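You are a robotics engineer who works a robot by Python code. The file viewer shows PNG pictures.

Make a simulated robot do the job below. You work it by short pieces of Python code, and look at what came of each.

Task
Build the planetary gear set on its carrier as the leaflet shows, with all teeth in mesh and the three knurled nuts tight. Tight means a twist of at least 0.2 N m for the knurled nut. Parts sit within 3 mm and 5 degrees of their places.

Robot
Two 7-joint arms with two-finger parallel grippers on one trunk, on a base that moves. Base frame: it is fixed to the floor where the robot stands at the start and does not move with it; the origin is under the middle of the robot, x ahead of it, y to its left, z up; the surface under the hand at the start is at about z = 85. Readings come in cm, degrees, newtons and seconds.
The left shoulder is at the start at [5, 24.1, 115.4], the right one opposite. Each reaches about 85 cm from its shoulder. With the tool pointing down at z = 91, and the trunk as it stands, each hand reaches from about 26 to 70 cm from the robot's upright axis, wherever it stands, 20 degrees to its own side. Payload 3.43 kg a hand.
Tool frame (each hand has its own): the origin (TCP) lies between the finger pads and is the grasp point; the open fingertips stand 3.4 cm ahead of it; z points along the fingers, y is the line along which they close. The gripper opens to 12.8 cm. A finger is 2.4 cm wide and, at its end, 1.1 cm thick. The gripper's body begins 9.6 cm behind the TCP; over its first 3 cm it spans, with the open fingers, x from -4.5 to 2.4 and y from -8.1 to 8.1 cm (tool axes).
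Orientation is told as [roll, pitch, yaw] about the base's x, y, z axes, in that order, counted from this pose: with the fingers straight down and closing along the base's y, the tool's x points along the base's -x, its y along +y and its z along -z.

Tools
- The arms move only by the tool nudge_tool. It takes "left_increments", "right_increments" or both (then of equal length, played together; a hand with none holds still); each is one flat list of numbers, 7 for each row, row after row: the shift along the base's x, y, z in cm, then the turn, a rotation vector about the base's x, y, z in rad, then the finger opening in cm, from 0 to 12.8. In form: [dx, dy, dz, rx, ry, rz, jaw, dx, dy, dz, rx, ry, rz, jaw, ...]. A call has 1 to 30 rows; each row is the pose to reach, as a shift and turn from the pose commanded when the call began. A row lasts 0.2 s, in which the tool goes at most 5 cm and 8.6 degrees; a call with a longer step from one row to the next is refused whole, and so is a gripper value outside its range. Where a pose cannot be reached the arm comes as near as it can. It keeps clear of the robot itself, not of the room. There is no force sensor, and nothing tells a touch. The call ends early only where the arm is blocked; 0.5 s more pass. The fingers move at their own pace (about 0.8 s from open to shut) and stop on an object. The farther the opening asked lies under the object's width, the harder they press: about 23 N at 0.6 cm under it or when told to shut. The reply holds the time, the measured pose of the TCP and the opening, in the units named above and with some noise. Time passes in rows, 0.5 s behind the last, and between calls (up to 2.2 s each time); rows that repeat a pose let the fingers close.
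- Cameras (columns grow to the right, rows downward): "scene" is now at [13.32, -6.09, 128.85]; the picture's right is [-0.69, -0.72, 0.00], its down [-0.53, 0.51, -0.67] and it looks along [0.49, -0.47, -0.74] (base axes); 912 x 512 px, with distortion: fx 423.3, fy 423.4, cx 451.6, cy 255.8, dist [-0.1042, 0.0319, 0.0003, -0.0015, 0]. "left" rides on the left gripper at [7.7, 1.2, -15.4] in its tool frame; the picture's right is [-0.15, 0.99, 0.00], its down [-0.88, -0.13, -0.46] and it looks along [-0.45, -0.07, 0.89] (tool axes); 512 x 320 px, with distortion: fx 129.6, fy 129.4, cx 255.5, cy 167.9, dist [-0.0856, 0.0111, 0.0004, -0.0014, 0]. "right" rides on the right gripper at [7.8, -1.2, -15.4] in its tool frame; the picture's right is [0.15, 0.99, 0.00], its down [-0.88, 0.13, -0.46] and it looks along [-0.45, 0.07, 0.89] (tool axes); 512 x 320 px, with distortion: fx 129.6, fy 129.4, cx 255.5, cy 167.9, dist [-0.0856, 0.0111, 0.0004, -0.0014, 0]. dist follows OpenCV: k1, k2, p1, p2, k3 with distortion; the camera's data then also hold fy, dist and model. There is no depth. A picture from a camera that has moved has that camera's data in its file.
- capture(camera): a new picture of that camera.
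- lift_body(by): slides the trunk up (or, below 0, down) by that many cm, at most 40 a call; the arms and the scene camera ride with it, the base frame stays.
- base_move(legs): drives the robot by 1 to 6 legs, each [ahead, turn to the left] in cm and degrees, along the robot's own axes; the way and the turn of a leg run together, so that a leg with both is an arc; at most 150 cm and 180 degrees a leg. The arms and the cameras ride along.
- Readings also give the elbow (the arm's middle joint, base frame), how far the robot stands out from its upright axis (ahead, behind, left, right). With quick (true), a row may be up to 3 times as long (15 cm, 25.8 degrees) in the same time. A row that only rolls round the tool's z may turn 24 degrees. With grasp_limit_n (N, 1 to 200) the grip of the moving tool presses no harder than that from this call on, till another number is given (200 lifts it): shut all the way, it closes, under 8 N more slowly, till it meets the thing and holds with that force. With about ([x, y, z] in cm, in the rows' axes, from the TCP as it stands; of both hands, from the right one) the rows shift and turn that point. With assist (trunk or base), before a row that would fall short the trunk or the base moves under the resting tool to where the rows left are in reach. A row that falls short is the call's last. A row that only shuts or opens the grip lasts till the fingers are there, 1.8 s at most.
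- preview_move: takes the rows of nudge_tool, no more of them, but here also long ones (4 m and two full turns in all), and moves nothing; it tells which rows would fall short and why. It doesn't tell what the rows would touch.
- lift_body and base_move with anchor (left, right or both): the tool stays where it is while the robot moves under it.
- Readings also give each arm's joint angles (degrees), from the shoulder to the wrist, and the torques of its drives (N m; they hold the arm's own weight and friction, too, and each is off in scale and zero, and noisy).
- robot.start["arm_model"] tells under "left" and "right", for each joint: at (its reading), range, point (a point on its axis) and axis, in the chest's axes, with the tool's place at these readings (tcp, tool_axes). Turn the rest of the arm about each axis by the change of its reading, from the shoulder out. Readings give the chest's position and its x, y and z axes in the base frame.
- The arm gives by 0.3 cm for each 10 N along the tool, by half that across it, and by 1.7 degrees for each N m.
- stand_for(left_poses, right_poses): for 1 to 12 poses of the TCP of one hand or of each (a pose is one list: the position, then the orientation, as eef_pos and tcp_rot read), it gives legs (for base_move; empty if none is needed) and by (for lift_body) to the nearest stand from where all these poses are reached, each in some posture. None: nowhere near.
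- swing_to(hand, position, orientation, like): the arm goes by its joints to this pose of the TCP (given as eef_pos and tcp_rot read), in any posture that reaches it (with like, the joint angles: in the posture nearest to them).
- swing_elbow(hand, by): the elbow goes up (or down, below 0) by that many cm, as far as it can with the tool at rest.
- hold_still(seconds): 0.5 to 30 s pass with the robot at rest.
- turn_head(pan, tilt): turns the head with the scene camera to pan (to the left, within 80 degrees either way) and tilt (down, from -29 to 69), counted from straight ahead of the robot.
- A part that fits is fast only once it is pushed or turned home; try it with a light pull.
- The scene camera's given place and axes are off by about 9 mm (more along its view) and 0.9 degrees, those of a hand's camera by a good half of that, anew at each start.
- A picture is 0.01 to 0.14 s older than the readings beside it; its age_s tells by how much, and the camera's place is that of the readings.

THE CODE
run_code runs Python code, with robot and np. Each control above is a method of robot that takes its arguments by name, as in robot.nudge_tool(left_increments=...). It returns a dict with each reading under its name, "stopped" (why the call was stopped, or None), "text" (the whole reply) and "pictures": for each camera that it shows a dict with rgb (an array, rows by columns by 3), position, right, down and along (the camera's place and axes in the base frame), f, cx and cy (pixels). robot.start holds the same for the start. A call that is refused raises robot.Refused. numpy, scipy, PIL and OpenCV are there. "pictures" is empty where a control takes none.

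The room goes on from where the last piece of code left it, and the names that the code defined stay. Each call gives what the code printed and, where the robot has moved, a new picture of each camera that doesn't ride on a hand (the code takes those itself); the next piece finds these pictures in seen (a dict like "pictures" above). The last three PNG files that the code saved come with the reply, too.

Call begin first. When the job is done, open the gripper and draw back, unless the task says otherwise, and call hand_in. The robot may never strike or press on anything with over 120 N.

Request:
begin()

```text
The code runs in /workdir/runs/start0.
t: 0.0
left_eef_pos: [44.14, -0.25, 114.55]
left_tcp_rot: [0.0, 0.0, 0.0]
left_gripper_width: 12.79
left_joint angles: [113.3, 7.1, -79.6, 73.4, 109.5, -108.5, 71.7]
left_joint torques: [15.18, 2.13, 5.53, -1.31, 0.17, 0.13, -0.01]
left_elbow: [33.37, 26.1, 127.77]
right_eef_pos: [33.81, -41.1, 120.72]
right_tcp_rot: [0.0, 0.1, -0.1]
right_gripper_width: 12.8
right_joint angles: [0.7, 125.5, 24.8, 94.7, 129.6, -107.7, 19.0]
right_joint torques: [7.53, 9.27, 6.62, -4.11, 0.05, -0.03, -0.05]
right_elbow: [6.58, -48.75, 134.12]
trunk travel left (down, up): [-32.5, 7.6]
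robot x, y, heading: [0.19, -0.12, 0.2]
stands out: [48.5, 28.0, 32.5, 55.9]
chest position: [-0.05, -0.03, 115.37]
chest axes: [[1.0, 0.0, 0.0], [0.0, 1.0, 0.0], [0.0, 0.0, 1.0]]
head pan, tilt: [-44.0, 47.6]
at 0 s; pictures: scene
```

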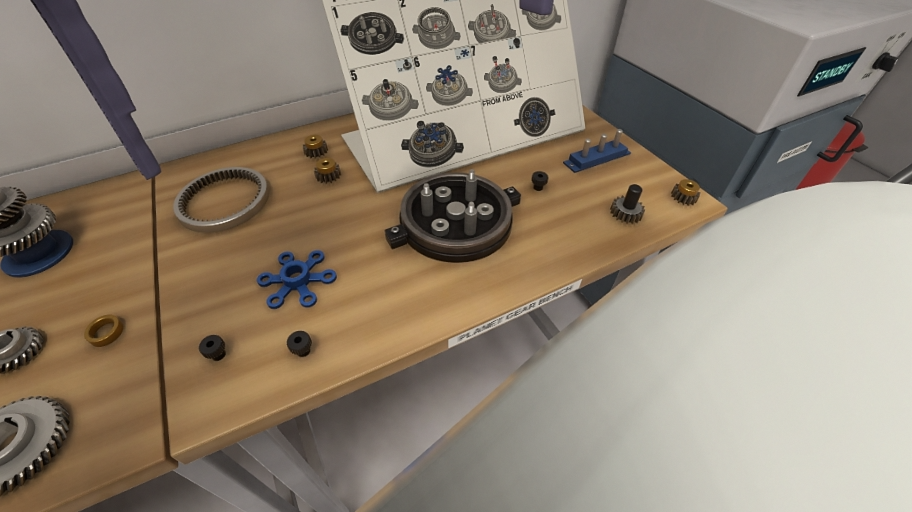

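```python
import cv2, json
from PIL import Image
print(robot.start.keys())
print(json.dumps(robot.start['arm_model']))
def save(p,name,scale=1,crop=None):
    a=p['rgb'] if isinstance(p,dict) else p
    if crop: a=a[crop[1]:crop[3],crop[0]:crop[2]]
    if scale!=1: a=cv2.resize(a,None,fx=scale,fy=scale,interpolation=cv2.INTER_CUBIC)
    Image.fromarray(a).save(name)
s=robot.start['pictures']['scene']
print({k:v for k,v in s.items() if k!='rgb'})
save(s,'a.png',4,(320,0,600,200))
l=robot.capture(camera='left');r=robot.capture(camera='right')
print(l['text'])
save(l['pictures']['left'],'l.png',2);save(r['pictures']['right'],'r.png',2)
```

```text
dict_keys(['stopped', 'text', 't', 'left_eef_pos', 'left_tcp_rot', 'left_gripper_width', 'left_joint angles', 'left_joint torques', 'left_elbow', 'right_eef_pos', 'right_tcp_rot', 'right_gripper_width', 'right_joint angles', 'right_joint torques', 'right_elbow', 'trunk travel left (down, up)', 'robot x, y, heading', 'stands out', 'chest position', 'chest axes', 'head pan, tilt', 'pictures', 'arm_model'])
{"left": {"at": [113.31, 7.14, -79.64, 73.4, 109.46, -108.48, 71.66], "range": [[-66.0, 170.0], [-23.0, 147.0], [-147.0, 147.0], [2.0, 144.0], [-164.0, 164.0], [-115.0, 115.0], [-172.0, 172.0]], "point": [[5.0, 17.68, 0.0], [5.0, 24.12, 0.0], [13.48, 25.27, 3.65], [33.33, 26.01, 12.6], [37.93, 18.17, 16.27], [44.05, -0.19, 22.73], [44.04, -0.19, 17.23]], "axis": [[0.0, -1.0, 0.0], [-0.3956, 0.0, 0.9184], [-0.9113, -0.1242, -0.3926], [0.4097, -0.1784, -0.8946], [-0.2997, 0.8999, -0.3167], [-0.9489, -0.3157, 0.0007], [0.0008, -0.0001, 1.0]], "slides": [false, false, false, false, false, false, false], "tcp": [44.03, -0.19, -0.87], "tool_axes": [[-1.0, -0.0011, 0.0008], [-0.0011, 1.0, 0.0001], [-0.0008, 0.0001, -1.0]]}, "right": {"at":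 [0.7, 125.49, 24.85, 94.74, 129.64, -107.7, 19.0], "range": [[-66.0, 170.0], [-23.0, 147.0], [-147.0, 147.0], [2.0, 144.0], [-164.0, 164.0], [-115.0, 115.0], [-172.0, 172.0]], "point": [[5.0, -17.67, 0.0], [5.0, -24.11, 0.0], [4.93, -31.69, 5.4], [6.59, -48.87, 18.7], [15.37, -47.47, 22.84], [33.74, -41.14, 29.04], [33.74, -41.14, 23.54]], "axis": [[0.0, -1.0, 0.0], [-0.9999, 0.0, -0.0122], [-0.0071, -0.8142, 0.5805], [-0.4292, 0.5268, 0.7336], [0.9007, 0.3104, 0.3041], [0.3258, -0.9454, -0.0001], [0.0, 0.0001, -1.0]], "slides": [false, false, false, false, false, false, false], "tcp": [33.74, -41.14, 5.44], "tool_axes": [[-1.0, -0.0002, 0.0], [-0.0002, 1.0, 0.0001], [0.0, 0.0001, -1.0]]}}
{'position': array([ 13.32,  -6.09, 128.85]), 'right': array([-0.6945, -0.7195,  0.    ]), 'down': array([-0.5312,  0.5127, -0.6745]), 'along': array([ 0.4853, -0.4684, -0.7383]), 'f': 423.3, 'cx': 451.6, 'cy': 255.8, 'fy': 423.4, 'dist': array([-0.1042,  0.0319,  0.0003, -0.0015,  0.    ]), 'model': 'radial', 'age_s': 0.087}
taken
at 0 s; pictures: a.png, l.png, r.png
```

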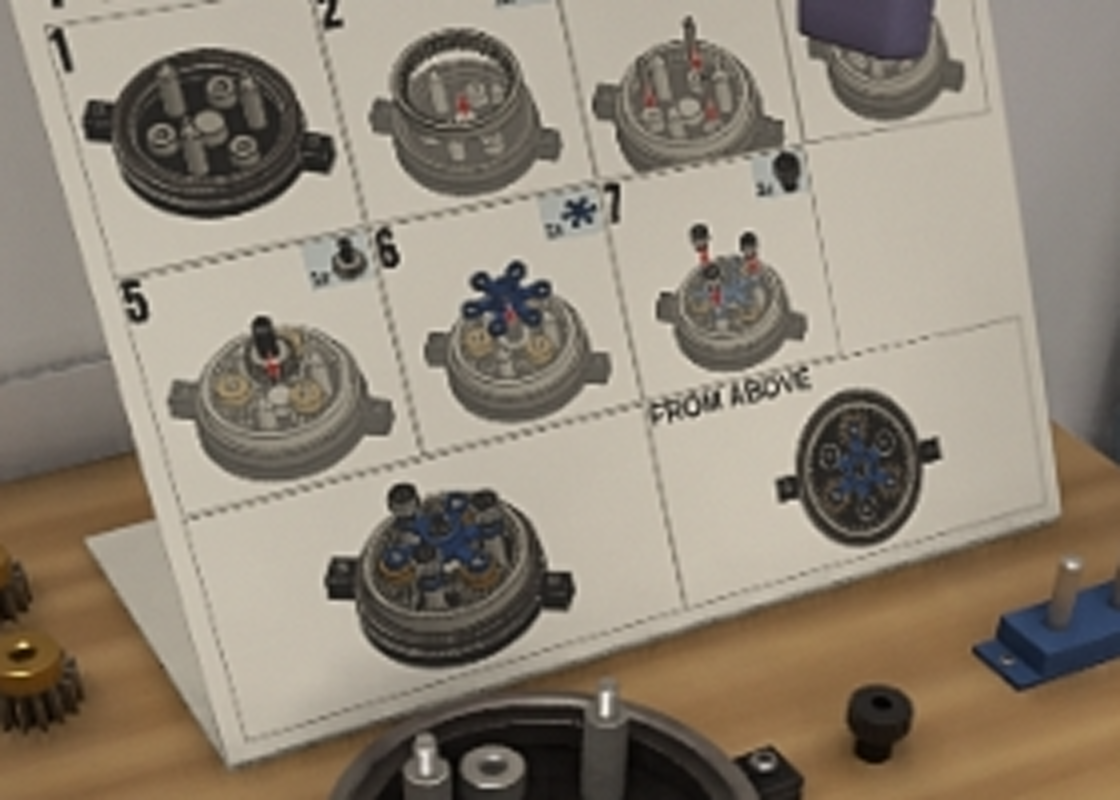

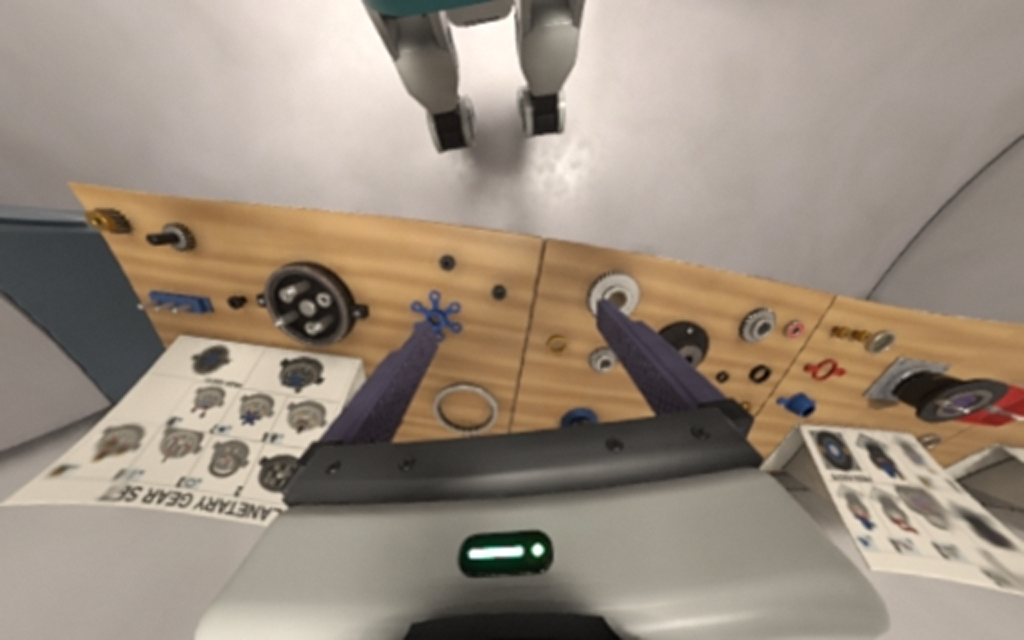

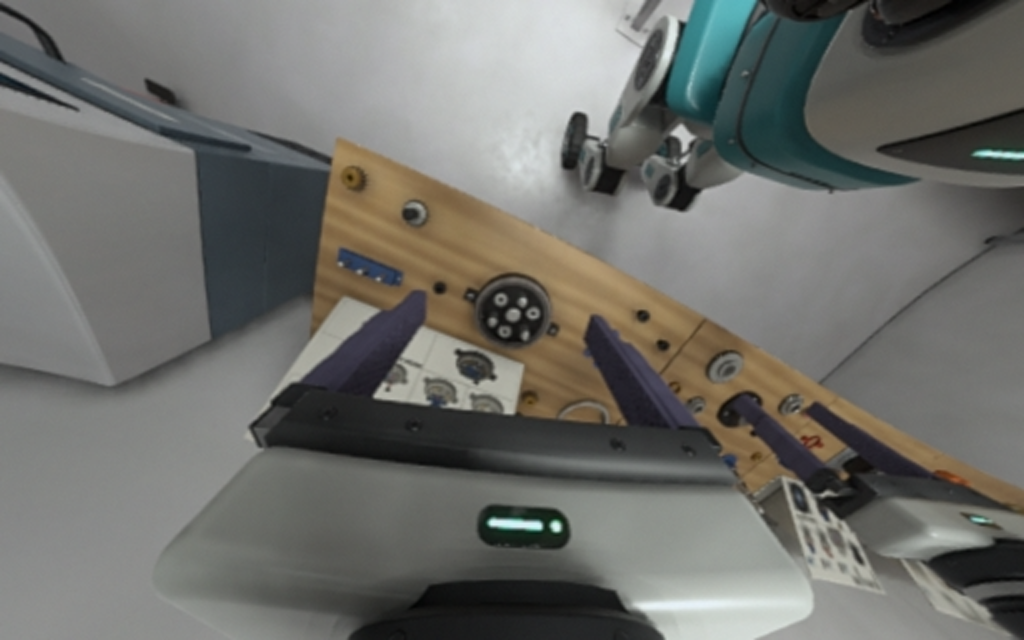

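```python
from scipy.spatial.transform import Rotation as Rot
np.set_printoptions(precision=2,suppress=True,linewidth=150)
def Kof(p): return np.array([[p['f'],0,p['cx']],[0,p.get('fy',p['f']),p['cy']],[0,0,1.]])
def Rof(p): 
    M=np.array([p['right'],p['down'],p['along']]).T
    u,_,vt=np.linalg.svd(M); return u@vt
def ray(p,uv):
    uv=np.array(uv,float).reshape(-1,1,2)
    n=cv2.undistortPointsIter(uv,Kof(p),np.array(p['dist'],float),None,None,(3,100,1e-9)).reshape(-1,2)
    d=np.c_[n,np.ones(len(n))]@Rof(p).T
    return d/np.linalg.norm(d,axis=1)[:,None]
def hit(p,uv,z):
    d=ray(p,uv); t=(z-p['position'][2])/d[:,2]
    return (p['position']+d*t[:,None]).squeeze()
def proj(p,X):
    X=np.array(X,float).reshape(-1,3); c=(X-p['position'])@Rof(p)
    uv,_=cv2.projectPoints(c,np.zeros(3),np.zeros(3),Kof(p),np.array(p['dist'],float))
    return uv.reshape(-1,2)
for n,uv,z in [('carrier',(456,210),87),('ring',(222,196),86),('spider',(297,277),86),('nut1',(212,346),87),('nut2',(299,342),87),('nut3',(540,178),87),('p1',(315,143),87),('p2',(327,168),87),('p3',(687,188),87),('sun',(628,208),86),('pins',(600,155),86),('edge1',(178,462),85),('edge2',(725,208),85),('leaf1',(377,190),85),('leaf2',(584,129),85),('back',(152,178),85)]:
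    print(n,hit(s,uv,z))
r=robot.turn_head(pan=-44,tilt=25)
print(r['text'])
s1=r['pictures']['scene']
save(s1,'a.png',3,(300,50,640,380))
```

```text
carrier [ 47.02 -39.52  87.  ]
ring [ 76.95 -15.55  86.  ]
spider [ 52.99 -15.88  86.  ]
nut1 [49.87 -2.99 87.  ]
nut2 [ 43.34 -10.8   87.  ]
nut3 [ 43.17 -54.9   87.  ]
p1 [ 77.9  -34.07  87.  ]
p2 [ 69.7  -31.47  87.  ]
p3 [ 24.87 -70.83  87.  ]
sun [ 29.6  -60.18  86.  ]
pins [ 40.6  -69.53  86.  ]
edge1 [41.02  5.56 85.  ]
edge2 [ 18.54 -73.73  85.  ]
leaf1 [ 61.22 -35.27  85.  ]
leaf2 [ 48.41 -76.56  85.  ]
back [92.93 -8.48 85.  ]
t: 1.3
left_eef_pos: [44.14, -0.25, 114.55]
left_tcp_rot: [0.0, 0.0, 0.0]
left_gripper_width: 12.79
left_joint angles: [113.3, 7.1, -79.6, 73.4, 109.5, -108.5, 71.7]
left_joint torques: [14.92, 2.23, 5.63, -1.3, 0.14, 0.12, -0.04]
left_elbow: [33.37, 26.1, 127.77]
right_eef_pos: [33.81, -41.09, 120.72]
right_tcp_rot: [0.0, 0.1, -0.1]
right_gripper_width: 12.8
right_joint angles: [0.7, 125.5, 24.9, 94.7, 129.6, -107.7, 19.0]
right_joint torques: [7.58, 9.31, 6.63, -4.12, 0.03, -0.02, -0.06]
right_elbow: [6.58, -48.75, 134.12]
trunk travel left (down, up): [-32.5, 7.6]
robot x, y, heading: [0.19, -0.12, 0.2]
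stands out: [48.5, 28.0, 32.5, 55.9]
chest position: [-0.05, -0.03, 115.37]
chest axes: [[1.0, 0.0, 0.0], [0.0, 1.0, 0.0], [0.0, 0.0, 1.0]]
head pan, tilt: [-44.0, 25.0]
Traceback (most recent call last):
  File "code2", line 24, in <module>
    s1=r['pictures']['scene']
       ~~~~~~~~~~~~~^^^^^^^^^
KeyError: 'scene'
at 1 s; pictures: scene
```

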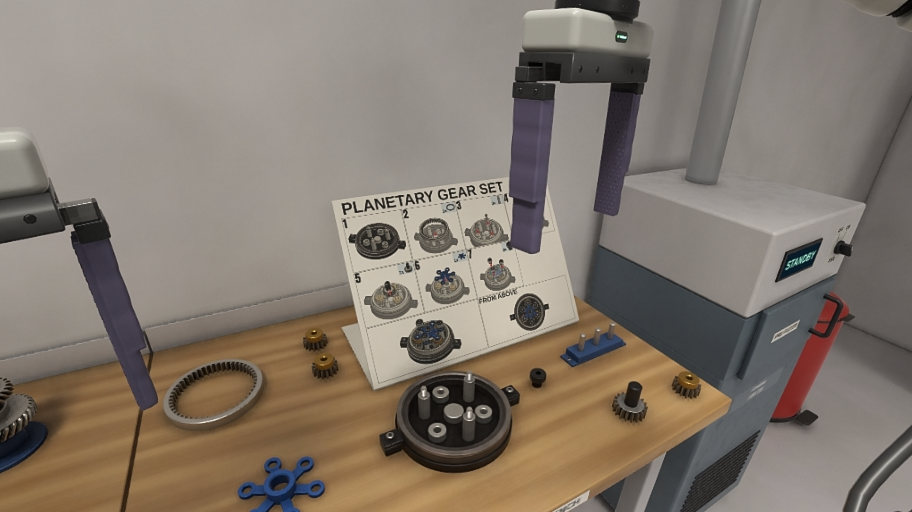

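```python
def cap(c='scene'): return robot.capture(camera=c)['pictures'][c]
ims=[]
for pan,tilt in [(0,69),(-80,45),(70,45),(-30,69)]:
    robot.turn_head(pan=pan,tilt=tilt)
    p=cap(); ims.append(p); print(p['position'],p['along'])
save(np.vstack([np.hstack([ims[0]['rgb'],ims[1]['rgb']]),np.hstack([ims[2]['rgb'],ims[3]['rgb']])]),'a.png')
```

```text
[ 13.05   0.01 126.07] [ 0.36  0.   -0.93]
[  8.58  -8.89 129.23] [ 0.12 -0.7  -0.71]
[ 10.1    8.49 129.25] [ 0.24  0.66 -0.71]
[ 12.24  -3.02 126.07] [ 0.31 -0.18 -0.93]
at 10 s; pictures: scene, a.png
```

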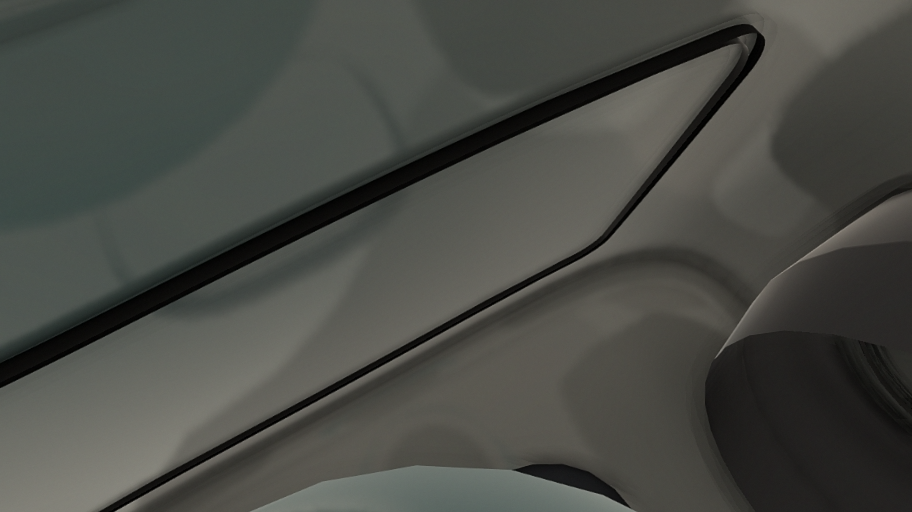

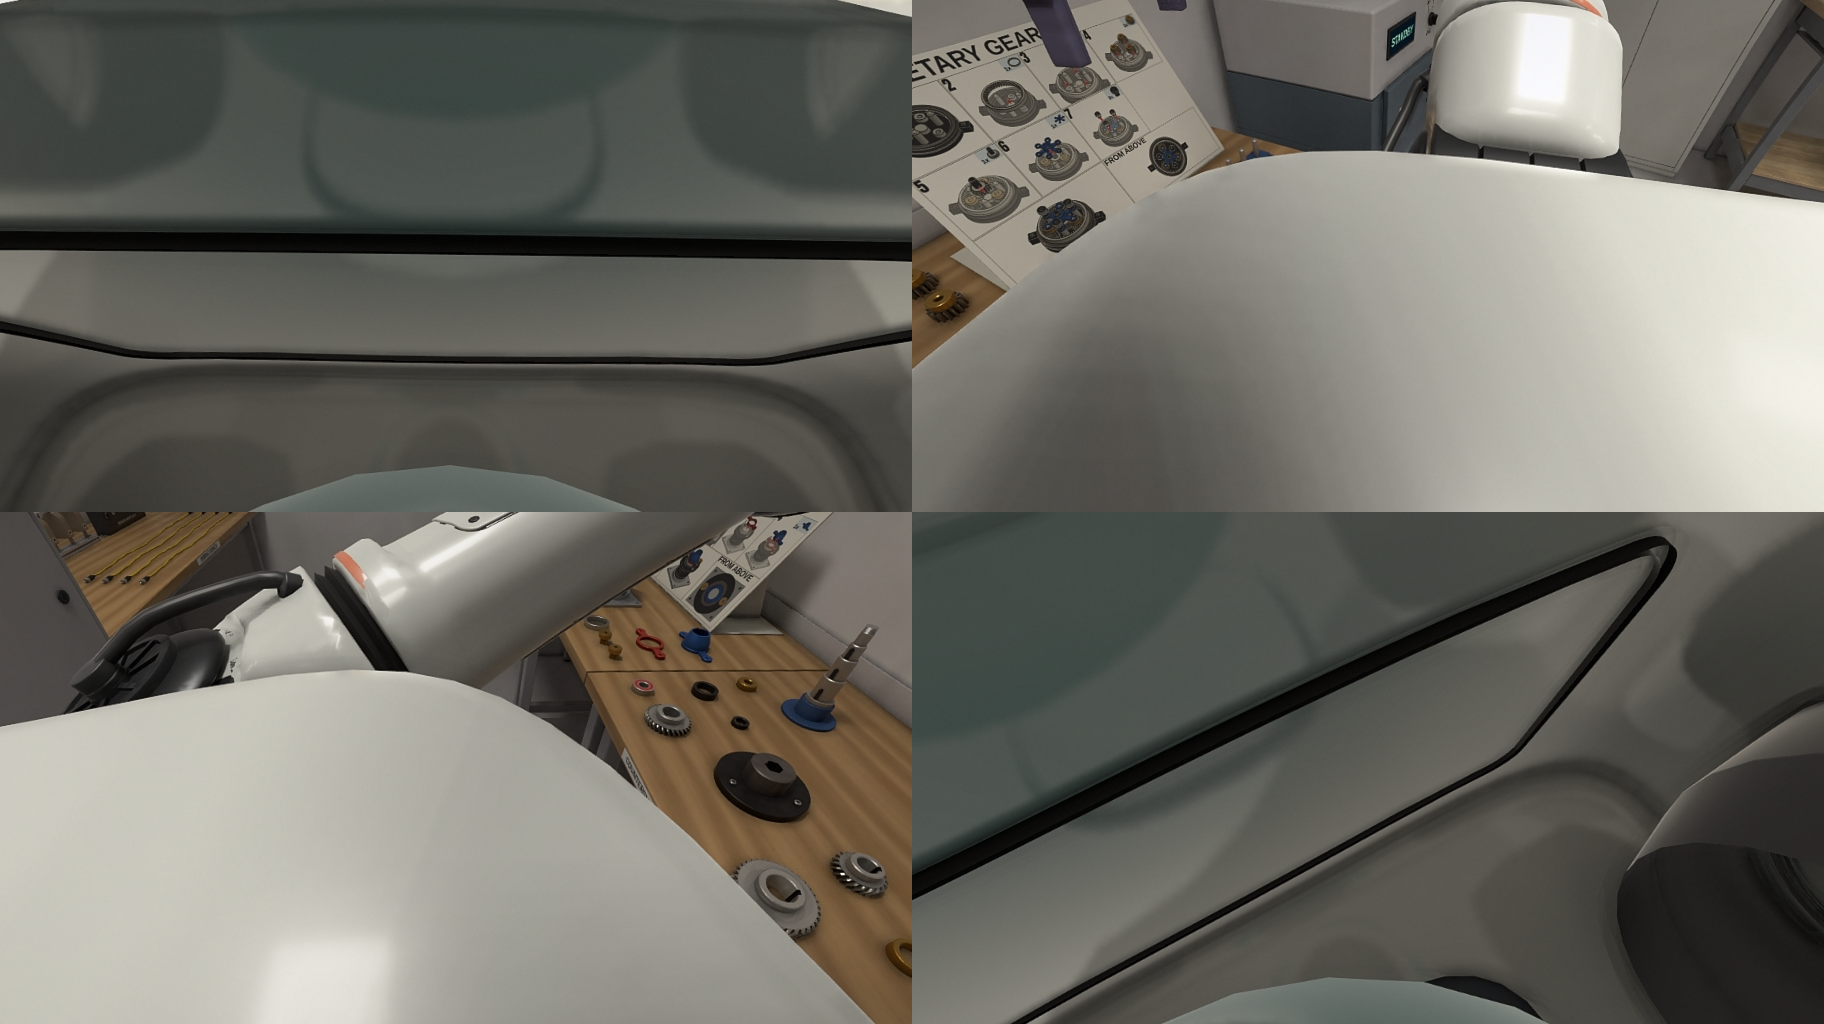

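```python
pl=l['pictures']['left']; pr=cap('right')
print('wheels L cam',hit(pl,[(225,74),(270,66)],5))
print('wheels R cam',hit(pr,[(287,85),(298,96),(335,103),(316,20),(80,48),(30,35)],3))
print('cabinet/bench',hit(ims[1],[(730,170),(797,160),(860,195)],0))
U=np.array([0.962,-0.273,0]);V=np.array([0.273,0.962,0])
robot.turn_head(pan=-44,tilt=30)
s1=cap()
print(robot.stand_for(right_poses=[[47,-39.5,90,0,0,-16],[40.6,-69.5,90,0,0,-16],[24.9,-70.8,88,0,0,-16]],left_poses=[[77.9,-34,88,0,0,-16],[77,-15.5,88,0,0,-16],[47,-39.5,90,0,0,-16]]))
```

```text
wheels L cam [[ 10.17 -20.46   5.  ]
 [ 10.    16.62   5.  ]]
wheels R cam [[   6.56  -16.4     3.  ]
 [  13.66   -4.15    3.  ]
 [  12.72   33.36    3.  ]
 [ -44.18   -3.86    3.  ]
 [  -1.08 -201.4     3.  ]
 [  -1.63 -234.19    3.  ]]
cabinet/bench [[-114.53 -232.38    0.  ]
 [-162.14 -253.87    0.  ]
 [-184.26 -222.48    0.  ]]
{'stopped': None, 'text': 'legs: [[0.0, -56.3], [27.04, 0.0], [0.0, 26.3]]\nby: 0.0', 'legs': [[0.0, -56.3], [27.04, 0.0], [0.0, 26.3]], 'by': 0.0, 'pictures': {}}
at 11 s; pictures: scene
```

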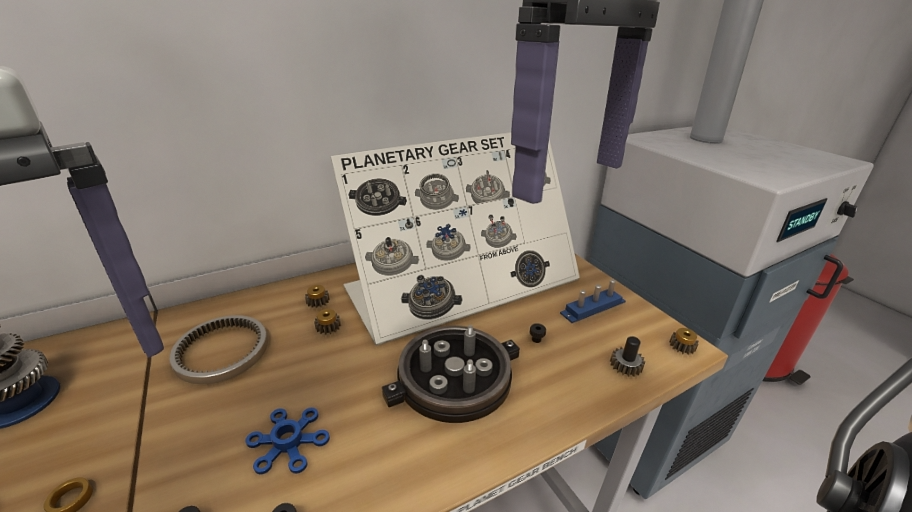

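```python
R0=np.diag([-1.,1,-1])
def Rtool(rpy): return Rot.from_euler('xyz',rpy,degrees=True).as_matrix()@R0
state={}
def upd(r):
    global last
    last=r; return r
last=robot.hold_still(seconds=0.5)
# commanded poses
cmd={'left':dict(p=np.array([44.14,-0.25,114.55]),R=Rtool([0,0,0]),j=12.8),'right':dict(p=np.array([33.81,-41.1,120.72]),R=Rtool([0,0.1,-0.1]),j=12.8)}
rows=[]
for i in range(1,7): rows+= [0,0,0,0,np.radians(8*i),0,12.8]
print(robot.preview_move(right_increments=rows)['text'])
```

```text
right hand would fall short: row 4, 5, 6 (row 4: joint 2, 6 at its end (1 is at the shoulder); short by 0.1 cm and 8.0 degrees; the last pose is in reach with the trunk moved by 5.0 cm; with assist the robot looks for a place from which the rows are in reach)
at 12 s; pictures: scene
```

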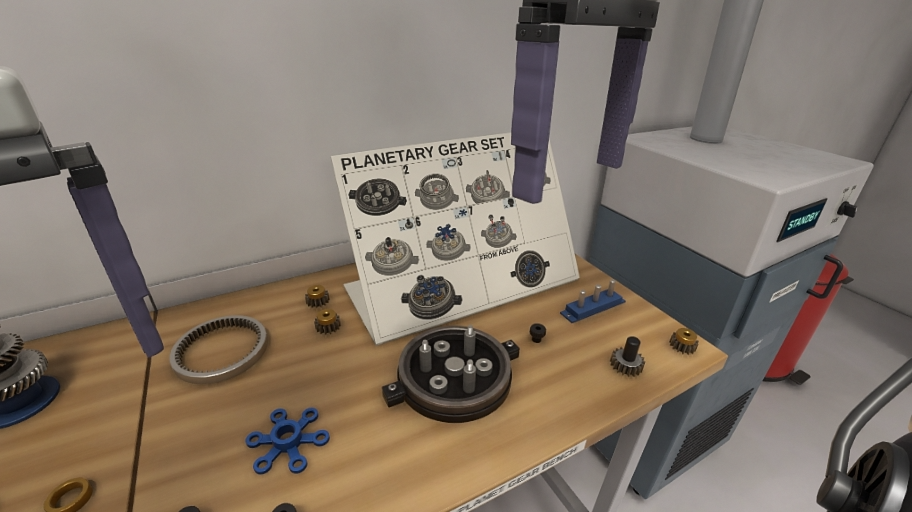

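```python
def meas(h,r=None):
    r=r or last
    return np.array(r[h+'_eef_pos'],float),Rtool(r[h+'_tcp_rot'])
def sync(h=None):
    for hh in ([h] if h else ['left','right']):
        p,R=meas(hh); cmd[hh]['p']=p; cmd[hh]['R']=R
def rpy(R): return Rot.from_matrix(R@R0.T).as_euler('xyz',degrees=True)
def mkrows(h,wps,v=3,w=7):
    c=cmd[h]; p0,Rs,j=c['p'].copy(),c['R'].copy(),c['j']; out=[]
    p,R=p0,Rs
    for wp in wps:
        p1=np.array(wp.get('p',p),float); R1=wp.get('R',R); j=wp.get('j',j)
        rv=Rot.from_matrix(R1@R.T).as_rotvec()
        n=max(1,int(np.ceil(max(np.linalg.norm(p1-p)/wp.get('v',v),np.degrees(np.linalg.norm(rv))/wp.get('w',w))-1e-6)),wp.get('n',1))
        for i in range(1,n+1):
            out.append((p+(p1-p)*i/n,Rot.from_rotvec(rv*i/n).as_matrix()@R,j))
        p,R=p1,R1
    return out
def flat(h,ps):
    c=cmd[h]; rows=[]
    for p,R,j in ps: rows+=[float(x) for x in list(p-c['p'])+list(Rot.from_matrix(R@c['R'].T).as_rotvec())+[j]]
    return rows
def path(h,wps,v=3,w=7,check=True,quiet=False,**kw):
    ps=mkrows(h,wps,v,w)
    for k in range(0,len(ps),30):
        seg=ps[k:k+30]; rows=flat(h,seg)
        if check:
            t=robot.preview_move(**{h+'_increments':rows})['text']
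            if 'short' in t and 'would fall short' in t:
                raise RuntimeError('PREVIEW '+t)
        r=upd(robot.nudge_tool(**{h+'_increments':rows},**kw))
        cmd[h].update(p=seg[-1][0].copy(),R=seg[-1][1].copy(),j=seg[-1][2])
        if r['stopped']:
            print('STOPPED',r['stopped']); print(r['text']); sync(h); raise RuntimeError('stopped')
    if not quiet: st(h)
    return r
def st(h):
    p,R=meas(h); c=cmd[h]
    print(h,'p',p,'rpy',np.array(last[h+'_tcp_rot']),'err',p-c['p'],'rerr',np.degrees(Rot.from_matrix(R@c['R'].T).as_rotvec()),'w',last[h+'_gripper_width'],'q',np.round(last[h+'_joint angles']).astype(int))
def go(h,p=None,r=None,j=None,d=None,R=None,**kw):
    wp={}
    if p is not None: wp['p']=p
    if d is not None: wp['p']=cmd[h]['p']+np.array(d,float)
    if r is not None: wp['R']=Rtool(r)
    if R is not None: wp['R']=R
    if j is not None: wp['j']=j
    if 'n' in kw: wp['n']=kw.pop('n')
    return path(h,[wp],**kw)
print(robot.preview_move(right_increments=[0,0,-1,0,0,0,12.8])['text'])
go('right',p=[26,-50,112],r=[0,25,0])
pr=cap('right'); save(pr,'r.png',2)
print(last['right_eef_pos'],last['right_tcp_rot'],pr['position'],pr['along'])
```

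```text
every row is in reach
right p [ 25.97 -50.01 112.  ] rpy [ 0.2 24.9  0. ] err [-0.03 -0.01  0.  ] rerr [ 0.18 -0.1  -0.08] w 12.8 q [   3  130   -8   95  130 -109   -1]
[25.97, -50.01, 112.0] [0.2, 24.9, 0.0] [ 25.29 -51.22 129.33] [ 0.04  0.07 -1.  ]
at 13 s; pictures: scene, r.png
```

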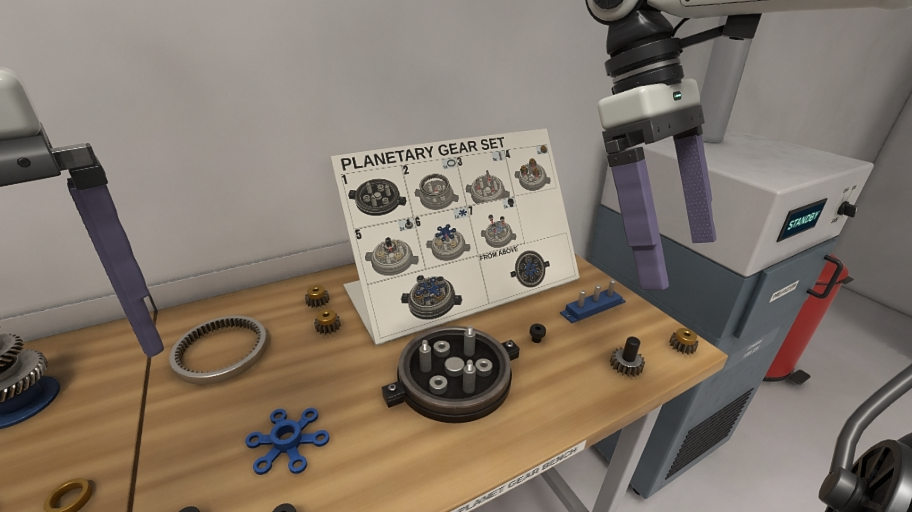

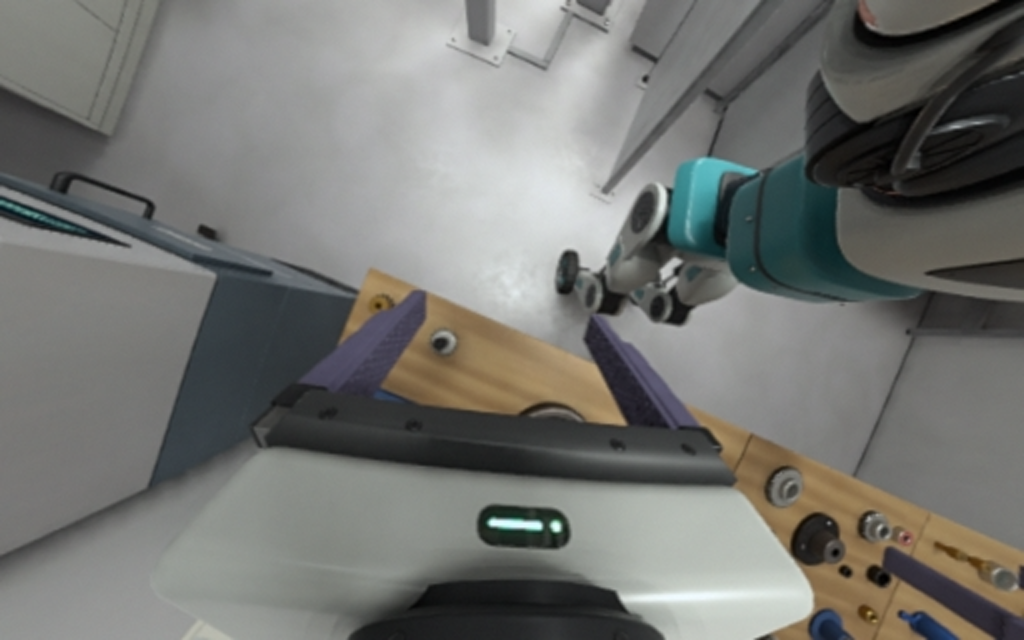

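```python
print(hit(pr,[(301,96),(240,25),(322,40)],0))
go('right',p=[33,-41,116],r=[0,0,0])
r=upd(robot.base_move(legs=[[0,-52],[10,-30],[13,0],[0,66]]))
print(r['text']); sync()
r=upd(robot.turn_head(pan=0,tilt=42))
```

```text
[[ -50.22   -4.85    0.  ]
 [-117.21  -77.75    0.  ]
 [-120.45   12.85    0.  ]]
right p [ 32.98 -40.93 116.06] rpy [-0.2 -0.2 -0.2] err [-0.02  0.07  0.06] rerr [-0.2 -0.2 -0.2] w 12.8 q [  9 133   5 104 135 -93  14]
t: 22.8
left_eef_pos: [47.5, -35.1, 114.5]
left_tcp_rot: [-0.1, 0.0, -16.7]
left_gripper_width: 12.79
left_joint angles: [113.2, 7.1, -79.6, 73.4, 109.3, -108.5, 71.7]
left_joint torques: [15.32, 2.2, 5.58, -1.32, 0.15, 0.15, 0.0]
left_elbow: [44.96, -7.12, 128.02]
right_eef_pos: [25.18, -70.89, 116.05]
right_tcp_rot: [-0.1, -0.2, -16.9]
right_gripper_width: 12.8
right_joint angles: [9.3, 132.9, 5.2, 104.2, 134.9, -93.0, 13.8]
right_joint torques: [6.91, 9.1, 6.05, -4.67, 0.08, 0.03, -0.03]
right_elbow: [-4.85, -67.91, 136.62]
trunk travel left (down, up): [-32.5, 7.6]
robot x, y, heading: [5.13, -22.31, -16.9]
stands out: [48.6, 28.0, 32.5, 53.6]
chest position: [5.47, -22.18, 115.37]
chest axes: [[0.957, -0.2901, 0.0001], [0.2901, 0.957, 0.0], [0.0, 0.0, 1.0]]
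head pan, tilt: [-43.9, 30.0]
at 24 s; pictures: scene
```

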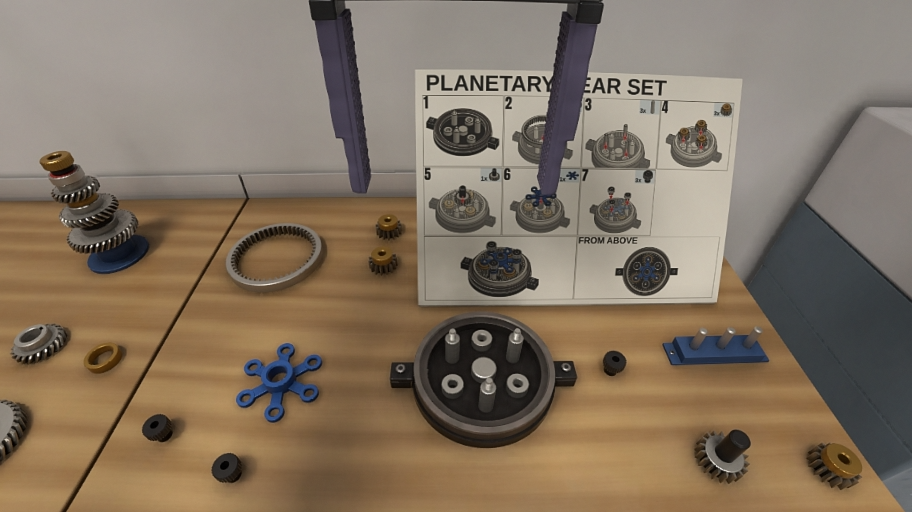

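```python
def B(u,v,z): return U*u+V*v+np.array([0,0,z])
def toB(p): p=np.array(p); return np.stack([p@U,p@V,p[...,2]],-1)
th=np.radians(-16.5); U=np.array([np.cos(th),np.sin(th),0]);V=np.array([-np.sin(th),np.cos(th),0]); YAW=-16.5
go('left',p=B(52,10,112),r=[0,0,YAW])
def avgcap(c='scene',n=4):
    ps=[cap(c) for i in range(n)]
    p=dict(ps[0]); p['f32']=np.mean([q['rgb'].astype(np.float32) for q in ps],0); p['rgb']=np.clip(p['f32']+.5,0,255).astype(np.uint8)
    for k in ['position','right','down','along']: p[k]=np.mean([q[k] for q in ps],0)
    p['sd']=np.std([q['position'] for q in ps],0)
    return p
s2=avgcap(); print(s2['sd'],s2['position'])
save(s2,'a.png',4,(410,60,750,310))
save(s2,'b.png',6,(380,300,640,460))
```

```text
left p [ 52.7   -5.11 111.99] rpy [ -0.2   0.  -16.8] err [ 0.    0.07 -0.01] rerr [-0.19  0.06 -0.3 ] w 12.79 q [ 120   59  -90  103  112 -110   48]
[0. 0. 0.] [ 21.09 -26.91 129.89]
at 27 s; pictures: scene, a.png, b.png
```

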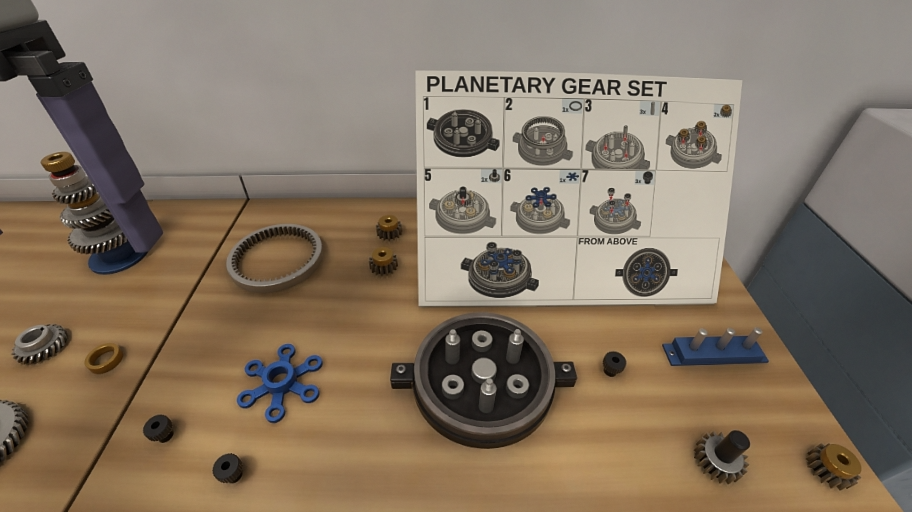

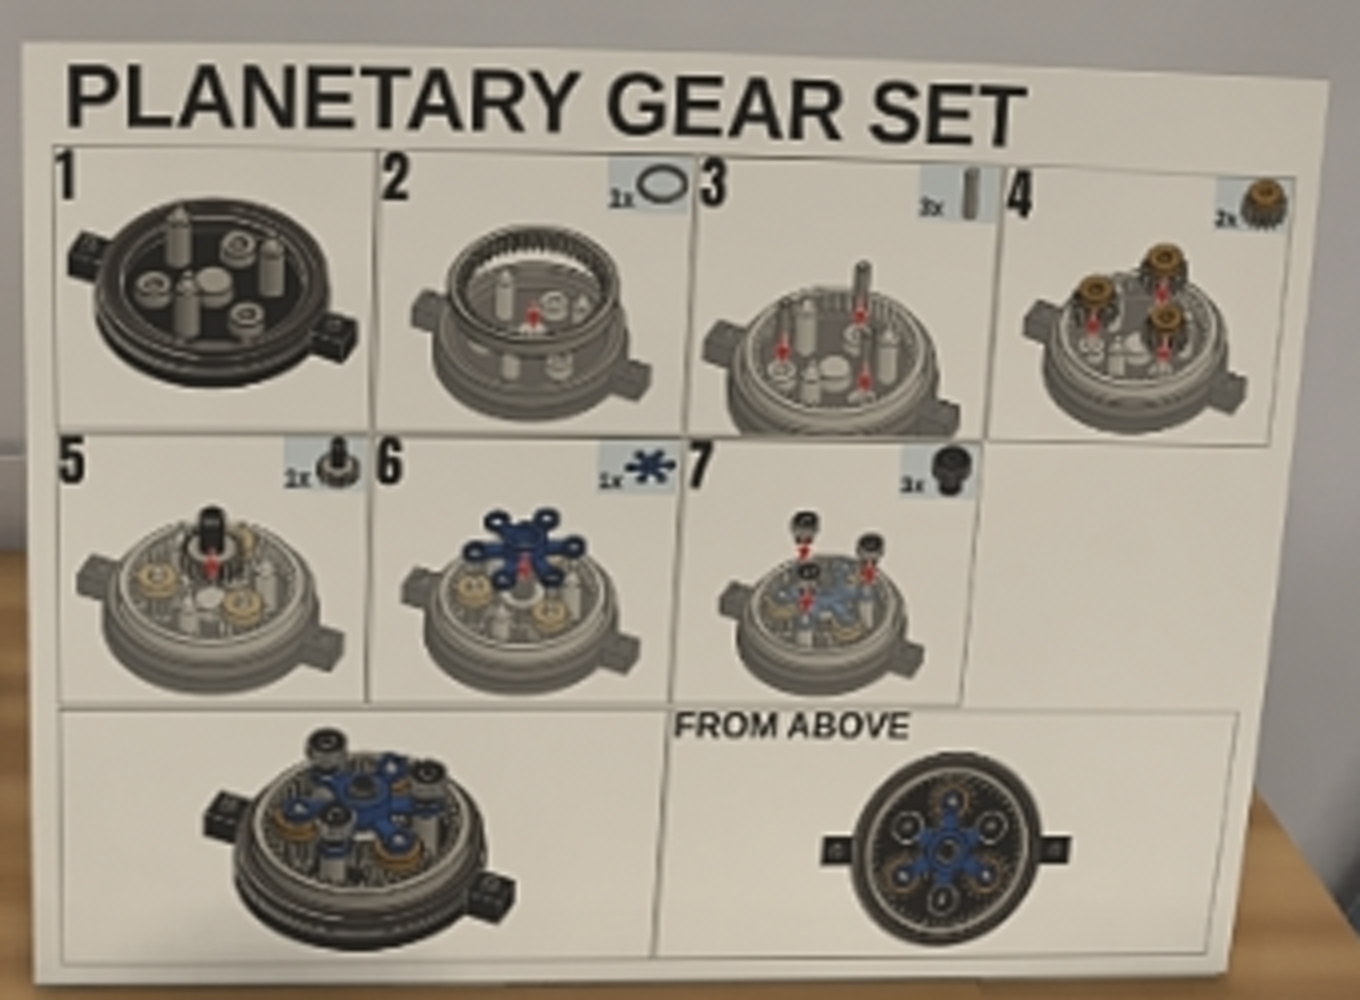

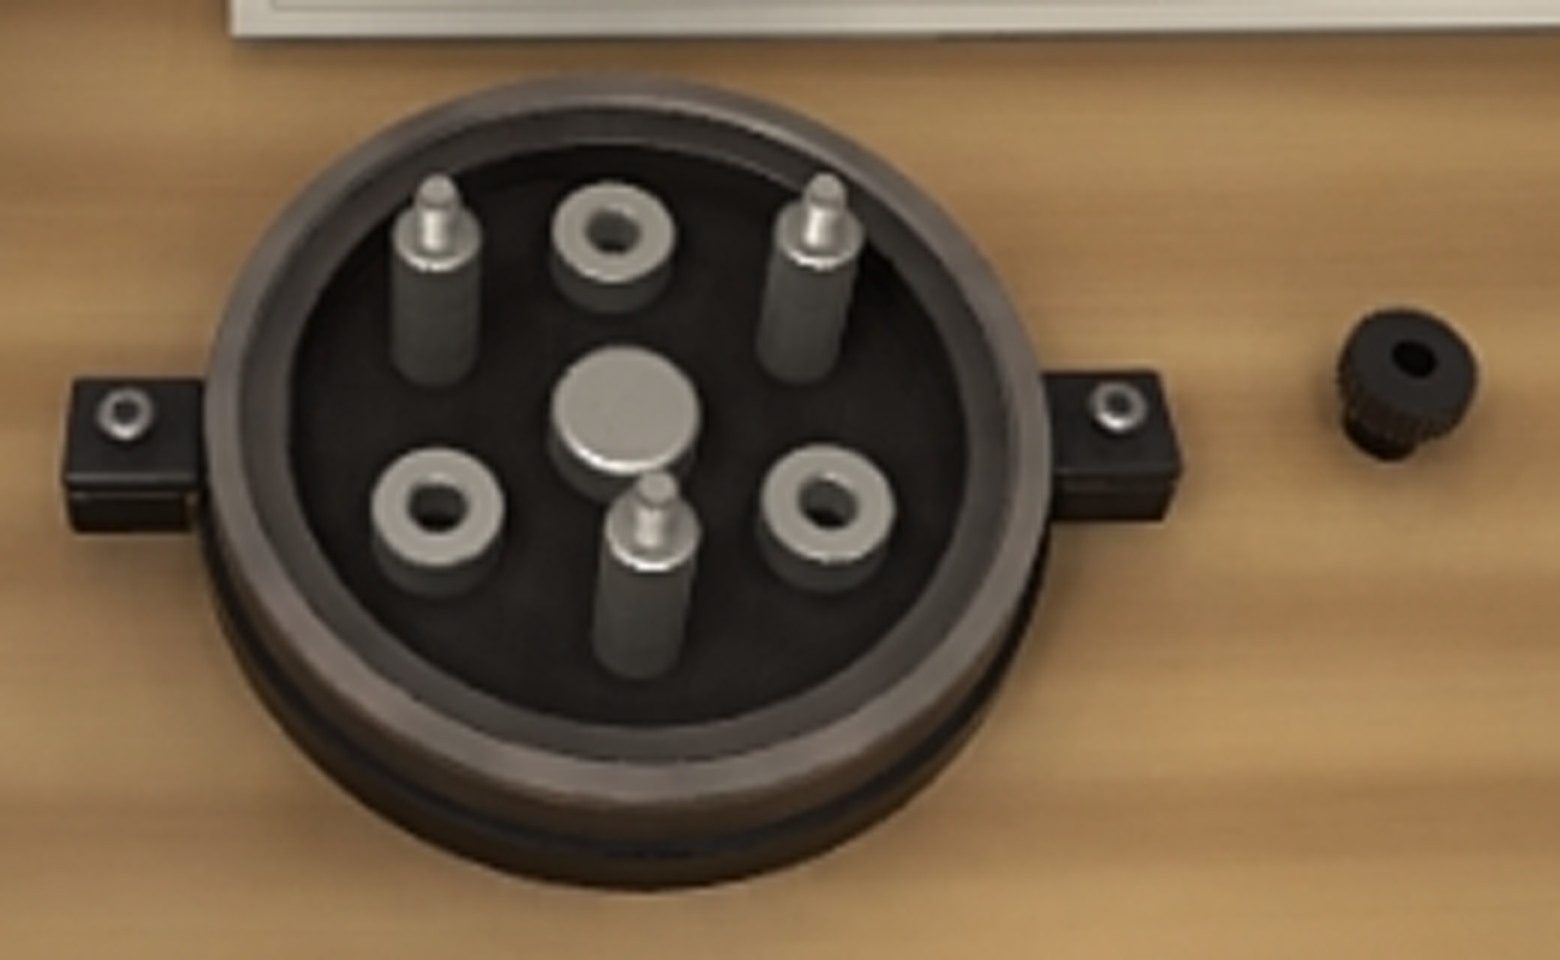

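```python
def tile(ims,ncol=None):
    ncol=ncol or len(ims); h=max(i.shape[0] for i in ims); w=max(i.shape[1] for i in ims)
    nr=-(-len(ims)//ncol); o=np.zeros((h*nr,w*ncol,3),np.uint8)
    for k,i in enumerate(ims): o[k//ncol*h:k//ncol*h+i.shape[0],k%ncol*w:k%ncol*w+i.shape[1]]=i
    return o
def crop(p,c,hw,hh=None,sc=6,gamma=1):
    hh=hh or hw; a=p.get('f32',p['rgb']).astype(np.float32)
    M=np.array([[sc,0,-(c[0]-hw)*sc],[0,sc,-(c[1]-hh)*sc]],float)
    o=cv2.warpAffine(a,M,(int(2*hw*sc),int(2*hh*sc)),flags=cv2.INTER_CUBIC)
    return (255*(np.clip(o,0,255)/255)**gamma).astype(np.uint8)
save(tile([crop(s2,c,60,45,5) for c in [(277,257),(280,382),(715,348),(722,457),(835,465),(385,245)]],3),'a.png')
for n,uv,z in [('carrier',(484,368),88),('rimL',(414,372),88),('rimR',(555,372),88),('ringL',(226,262),86.2),('ringR',(324,246),86.2),('spider',(279,374),86),('nut1',(157,425),87),('nut2',(226,465),87),('nut3',(615,359),87),('p1',(388,220),87.5),('p2',(383,255),87.5),('p3',(846,460),87.5),('sun',(722,453),86),('pin',(731,331),89),('leaf1',(418,305),85),('leaf2',(717,303),85)]:
    print(n,toB(hit(s2,uv,z)))
print(toB(np.array(last['chest position'])))
```

```text
carrier [ 55.18 -23.75  88.  ]
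rimL [ 54.71 -15.73  88.  ]
rimR [ 54.49 -31.88  88.  ]
ringL [75.37 15.03 86.2 ]
ringR [79.04  0.21 86.2 ]
spider [55.6   0.77 86.  ]
nut1 [48.25 12.16 87.  ]
nut2 [44.22  2.81 87.  ]
nut3 [ 56.74 -39.88  87.  ]
p1 [84.06 -9.68 87.5 ]
p2 [75.35 -9.84 87.5 ]
p3 [ 43.25 -60.72  87.5 ]
sun [ 45.15 -48.75  86.  ]
pin [ 59.01 -55.2   89.  ]
leaf1 [ 67.54 -15.38  85.  ]
leaf2 [ 67.22 -59.08  85.  ]
[ 11.6  -19.72 115.53]
at 27 s; pictures: a.png
```

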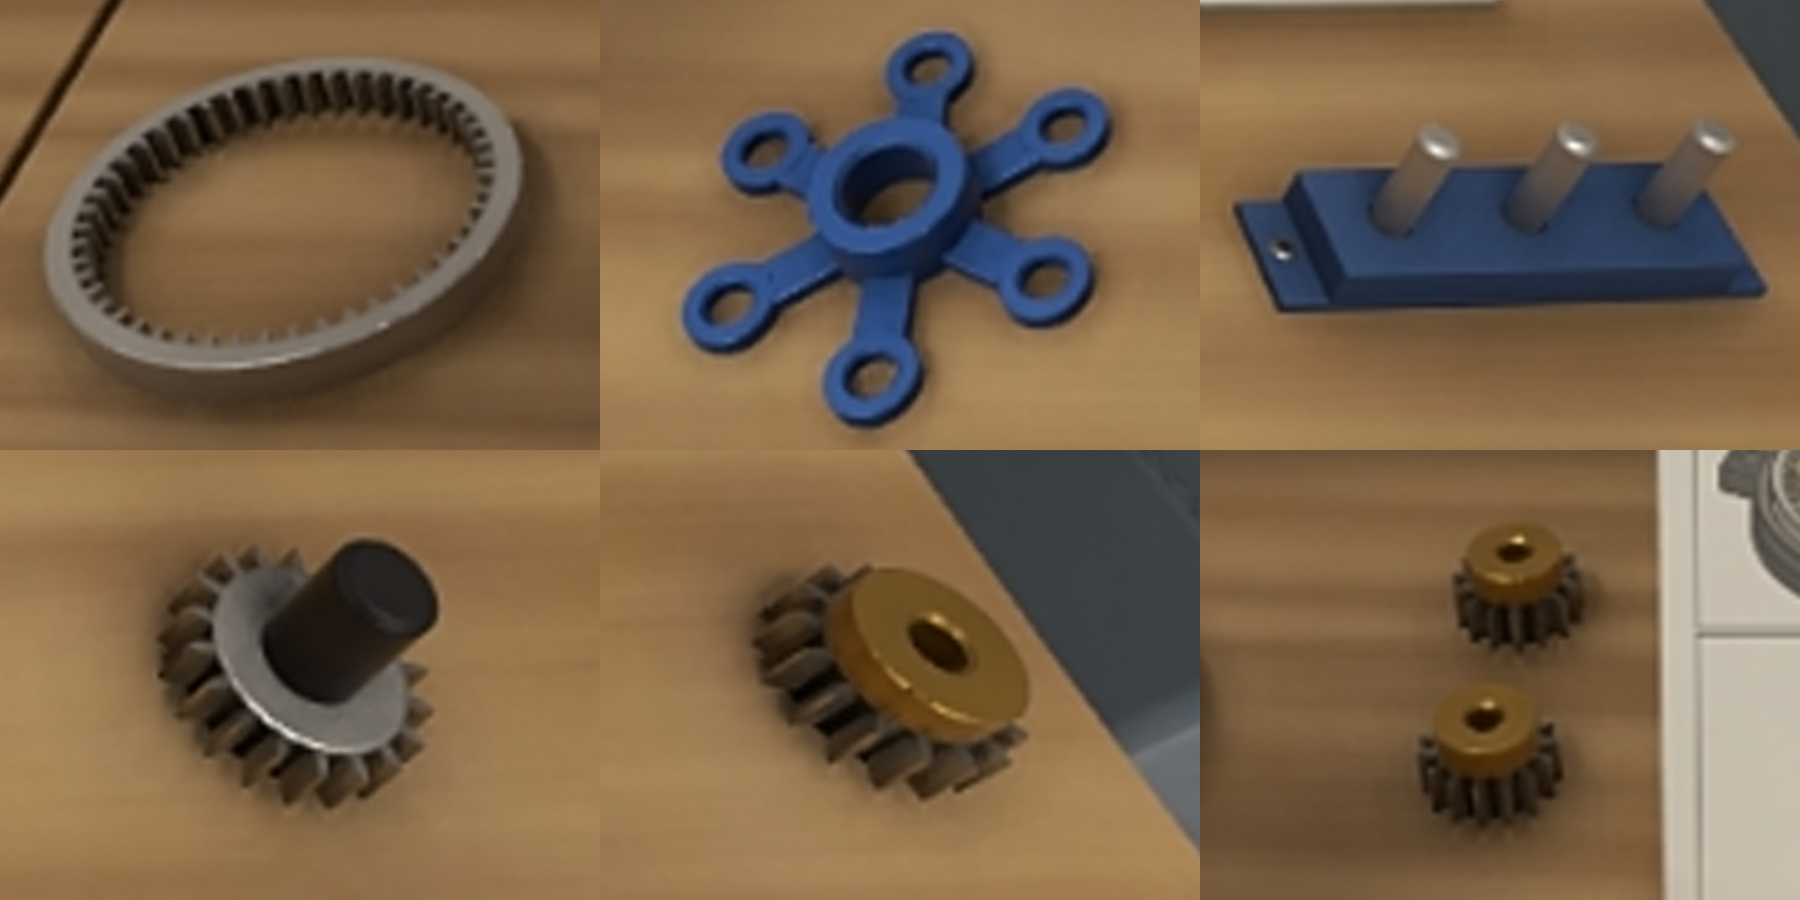

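```python
def RB(yaw=0,pitch=0,roll=0):
    # orientation in bench frame: yaw about z, then pitch about bench v, roll about bench u
    return (Rot.from_rotvec(U*np.radians(roll))*Rot.from_rotvec(V*np.radians(pitch))*Rot.from_euler('z',YAW+yaw,degrees=True)).as_matrix()@R0
go('left',p=B(42,8,100),R=RB(0,20))
pa=avgcap('left',2)
go('right',p=B(42,-48,104),R=RB(0,20))
pb=avgcap('right',2)
print(toB(pa['position']),toB(pb['position']))
save(pa,'l.png',3);save(pb,'r.png',3)
```

```text
left p [42.46 -4.23 99.94] rpy [  0.1  20.2 -16.8] err [-0.08  0.03 -0.06] rerr [ 0.15  0.16 -0.33] w 12.79 q [ 108   64  -98  119  118 -105   58]
right p [ 26.6  -57.94 104.07] rpy [ -0.3  20.1 -16.4] err [-0.04  0.01  0.07] rerr [-0.24  0.18  0.2 ] w 12.8 q [-25 134  30 116 138 -87  39]
[ 39.92   9.07 117.05] [ 39.82 -49.12 121.17]
at 30 s; pictures: scene, l.png, r.png
```

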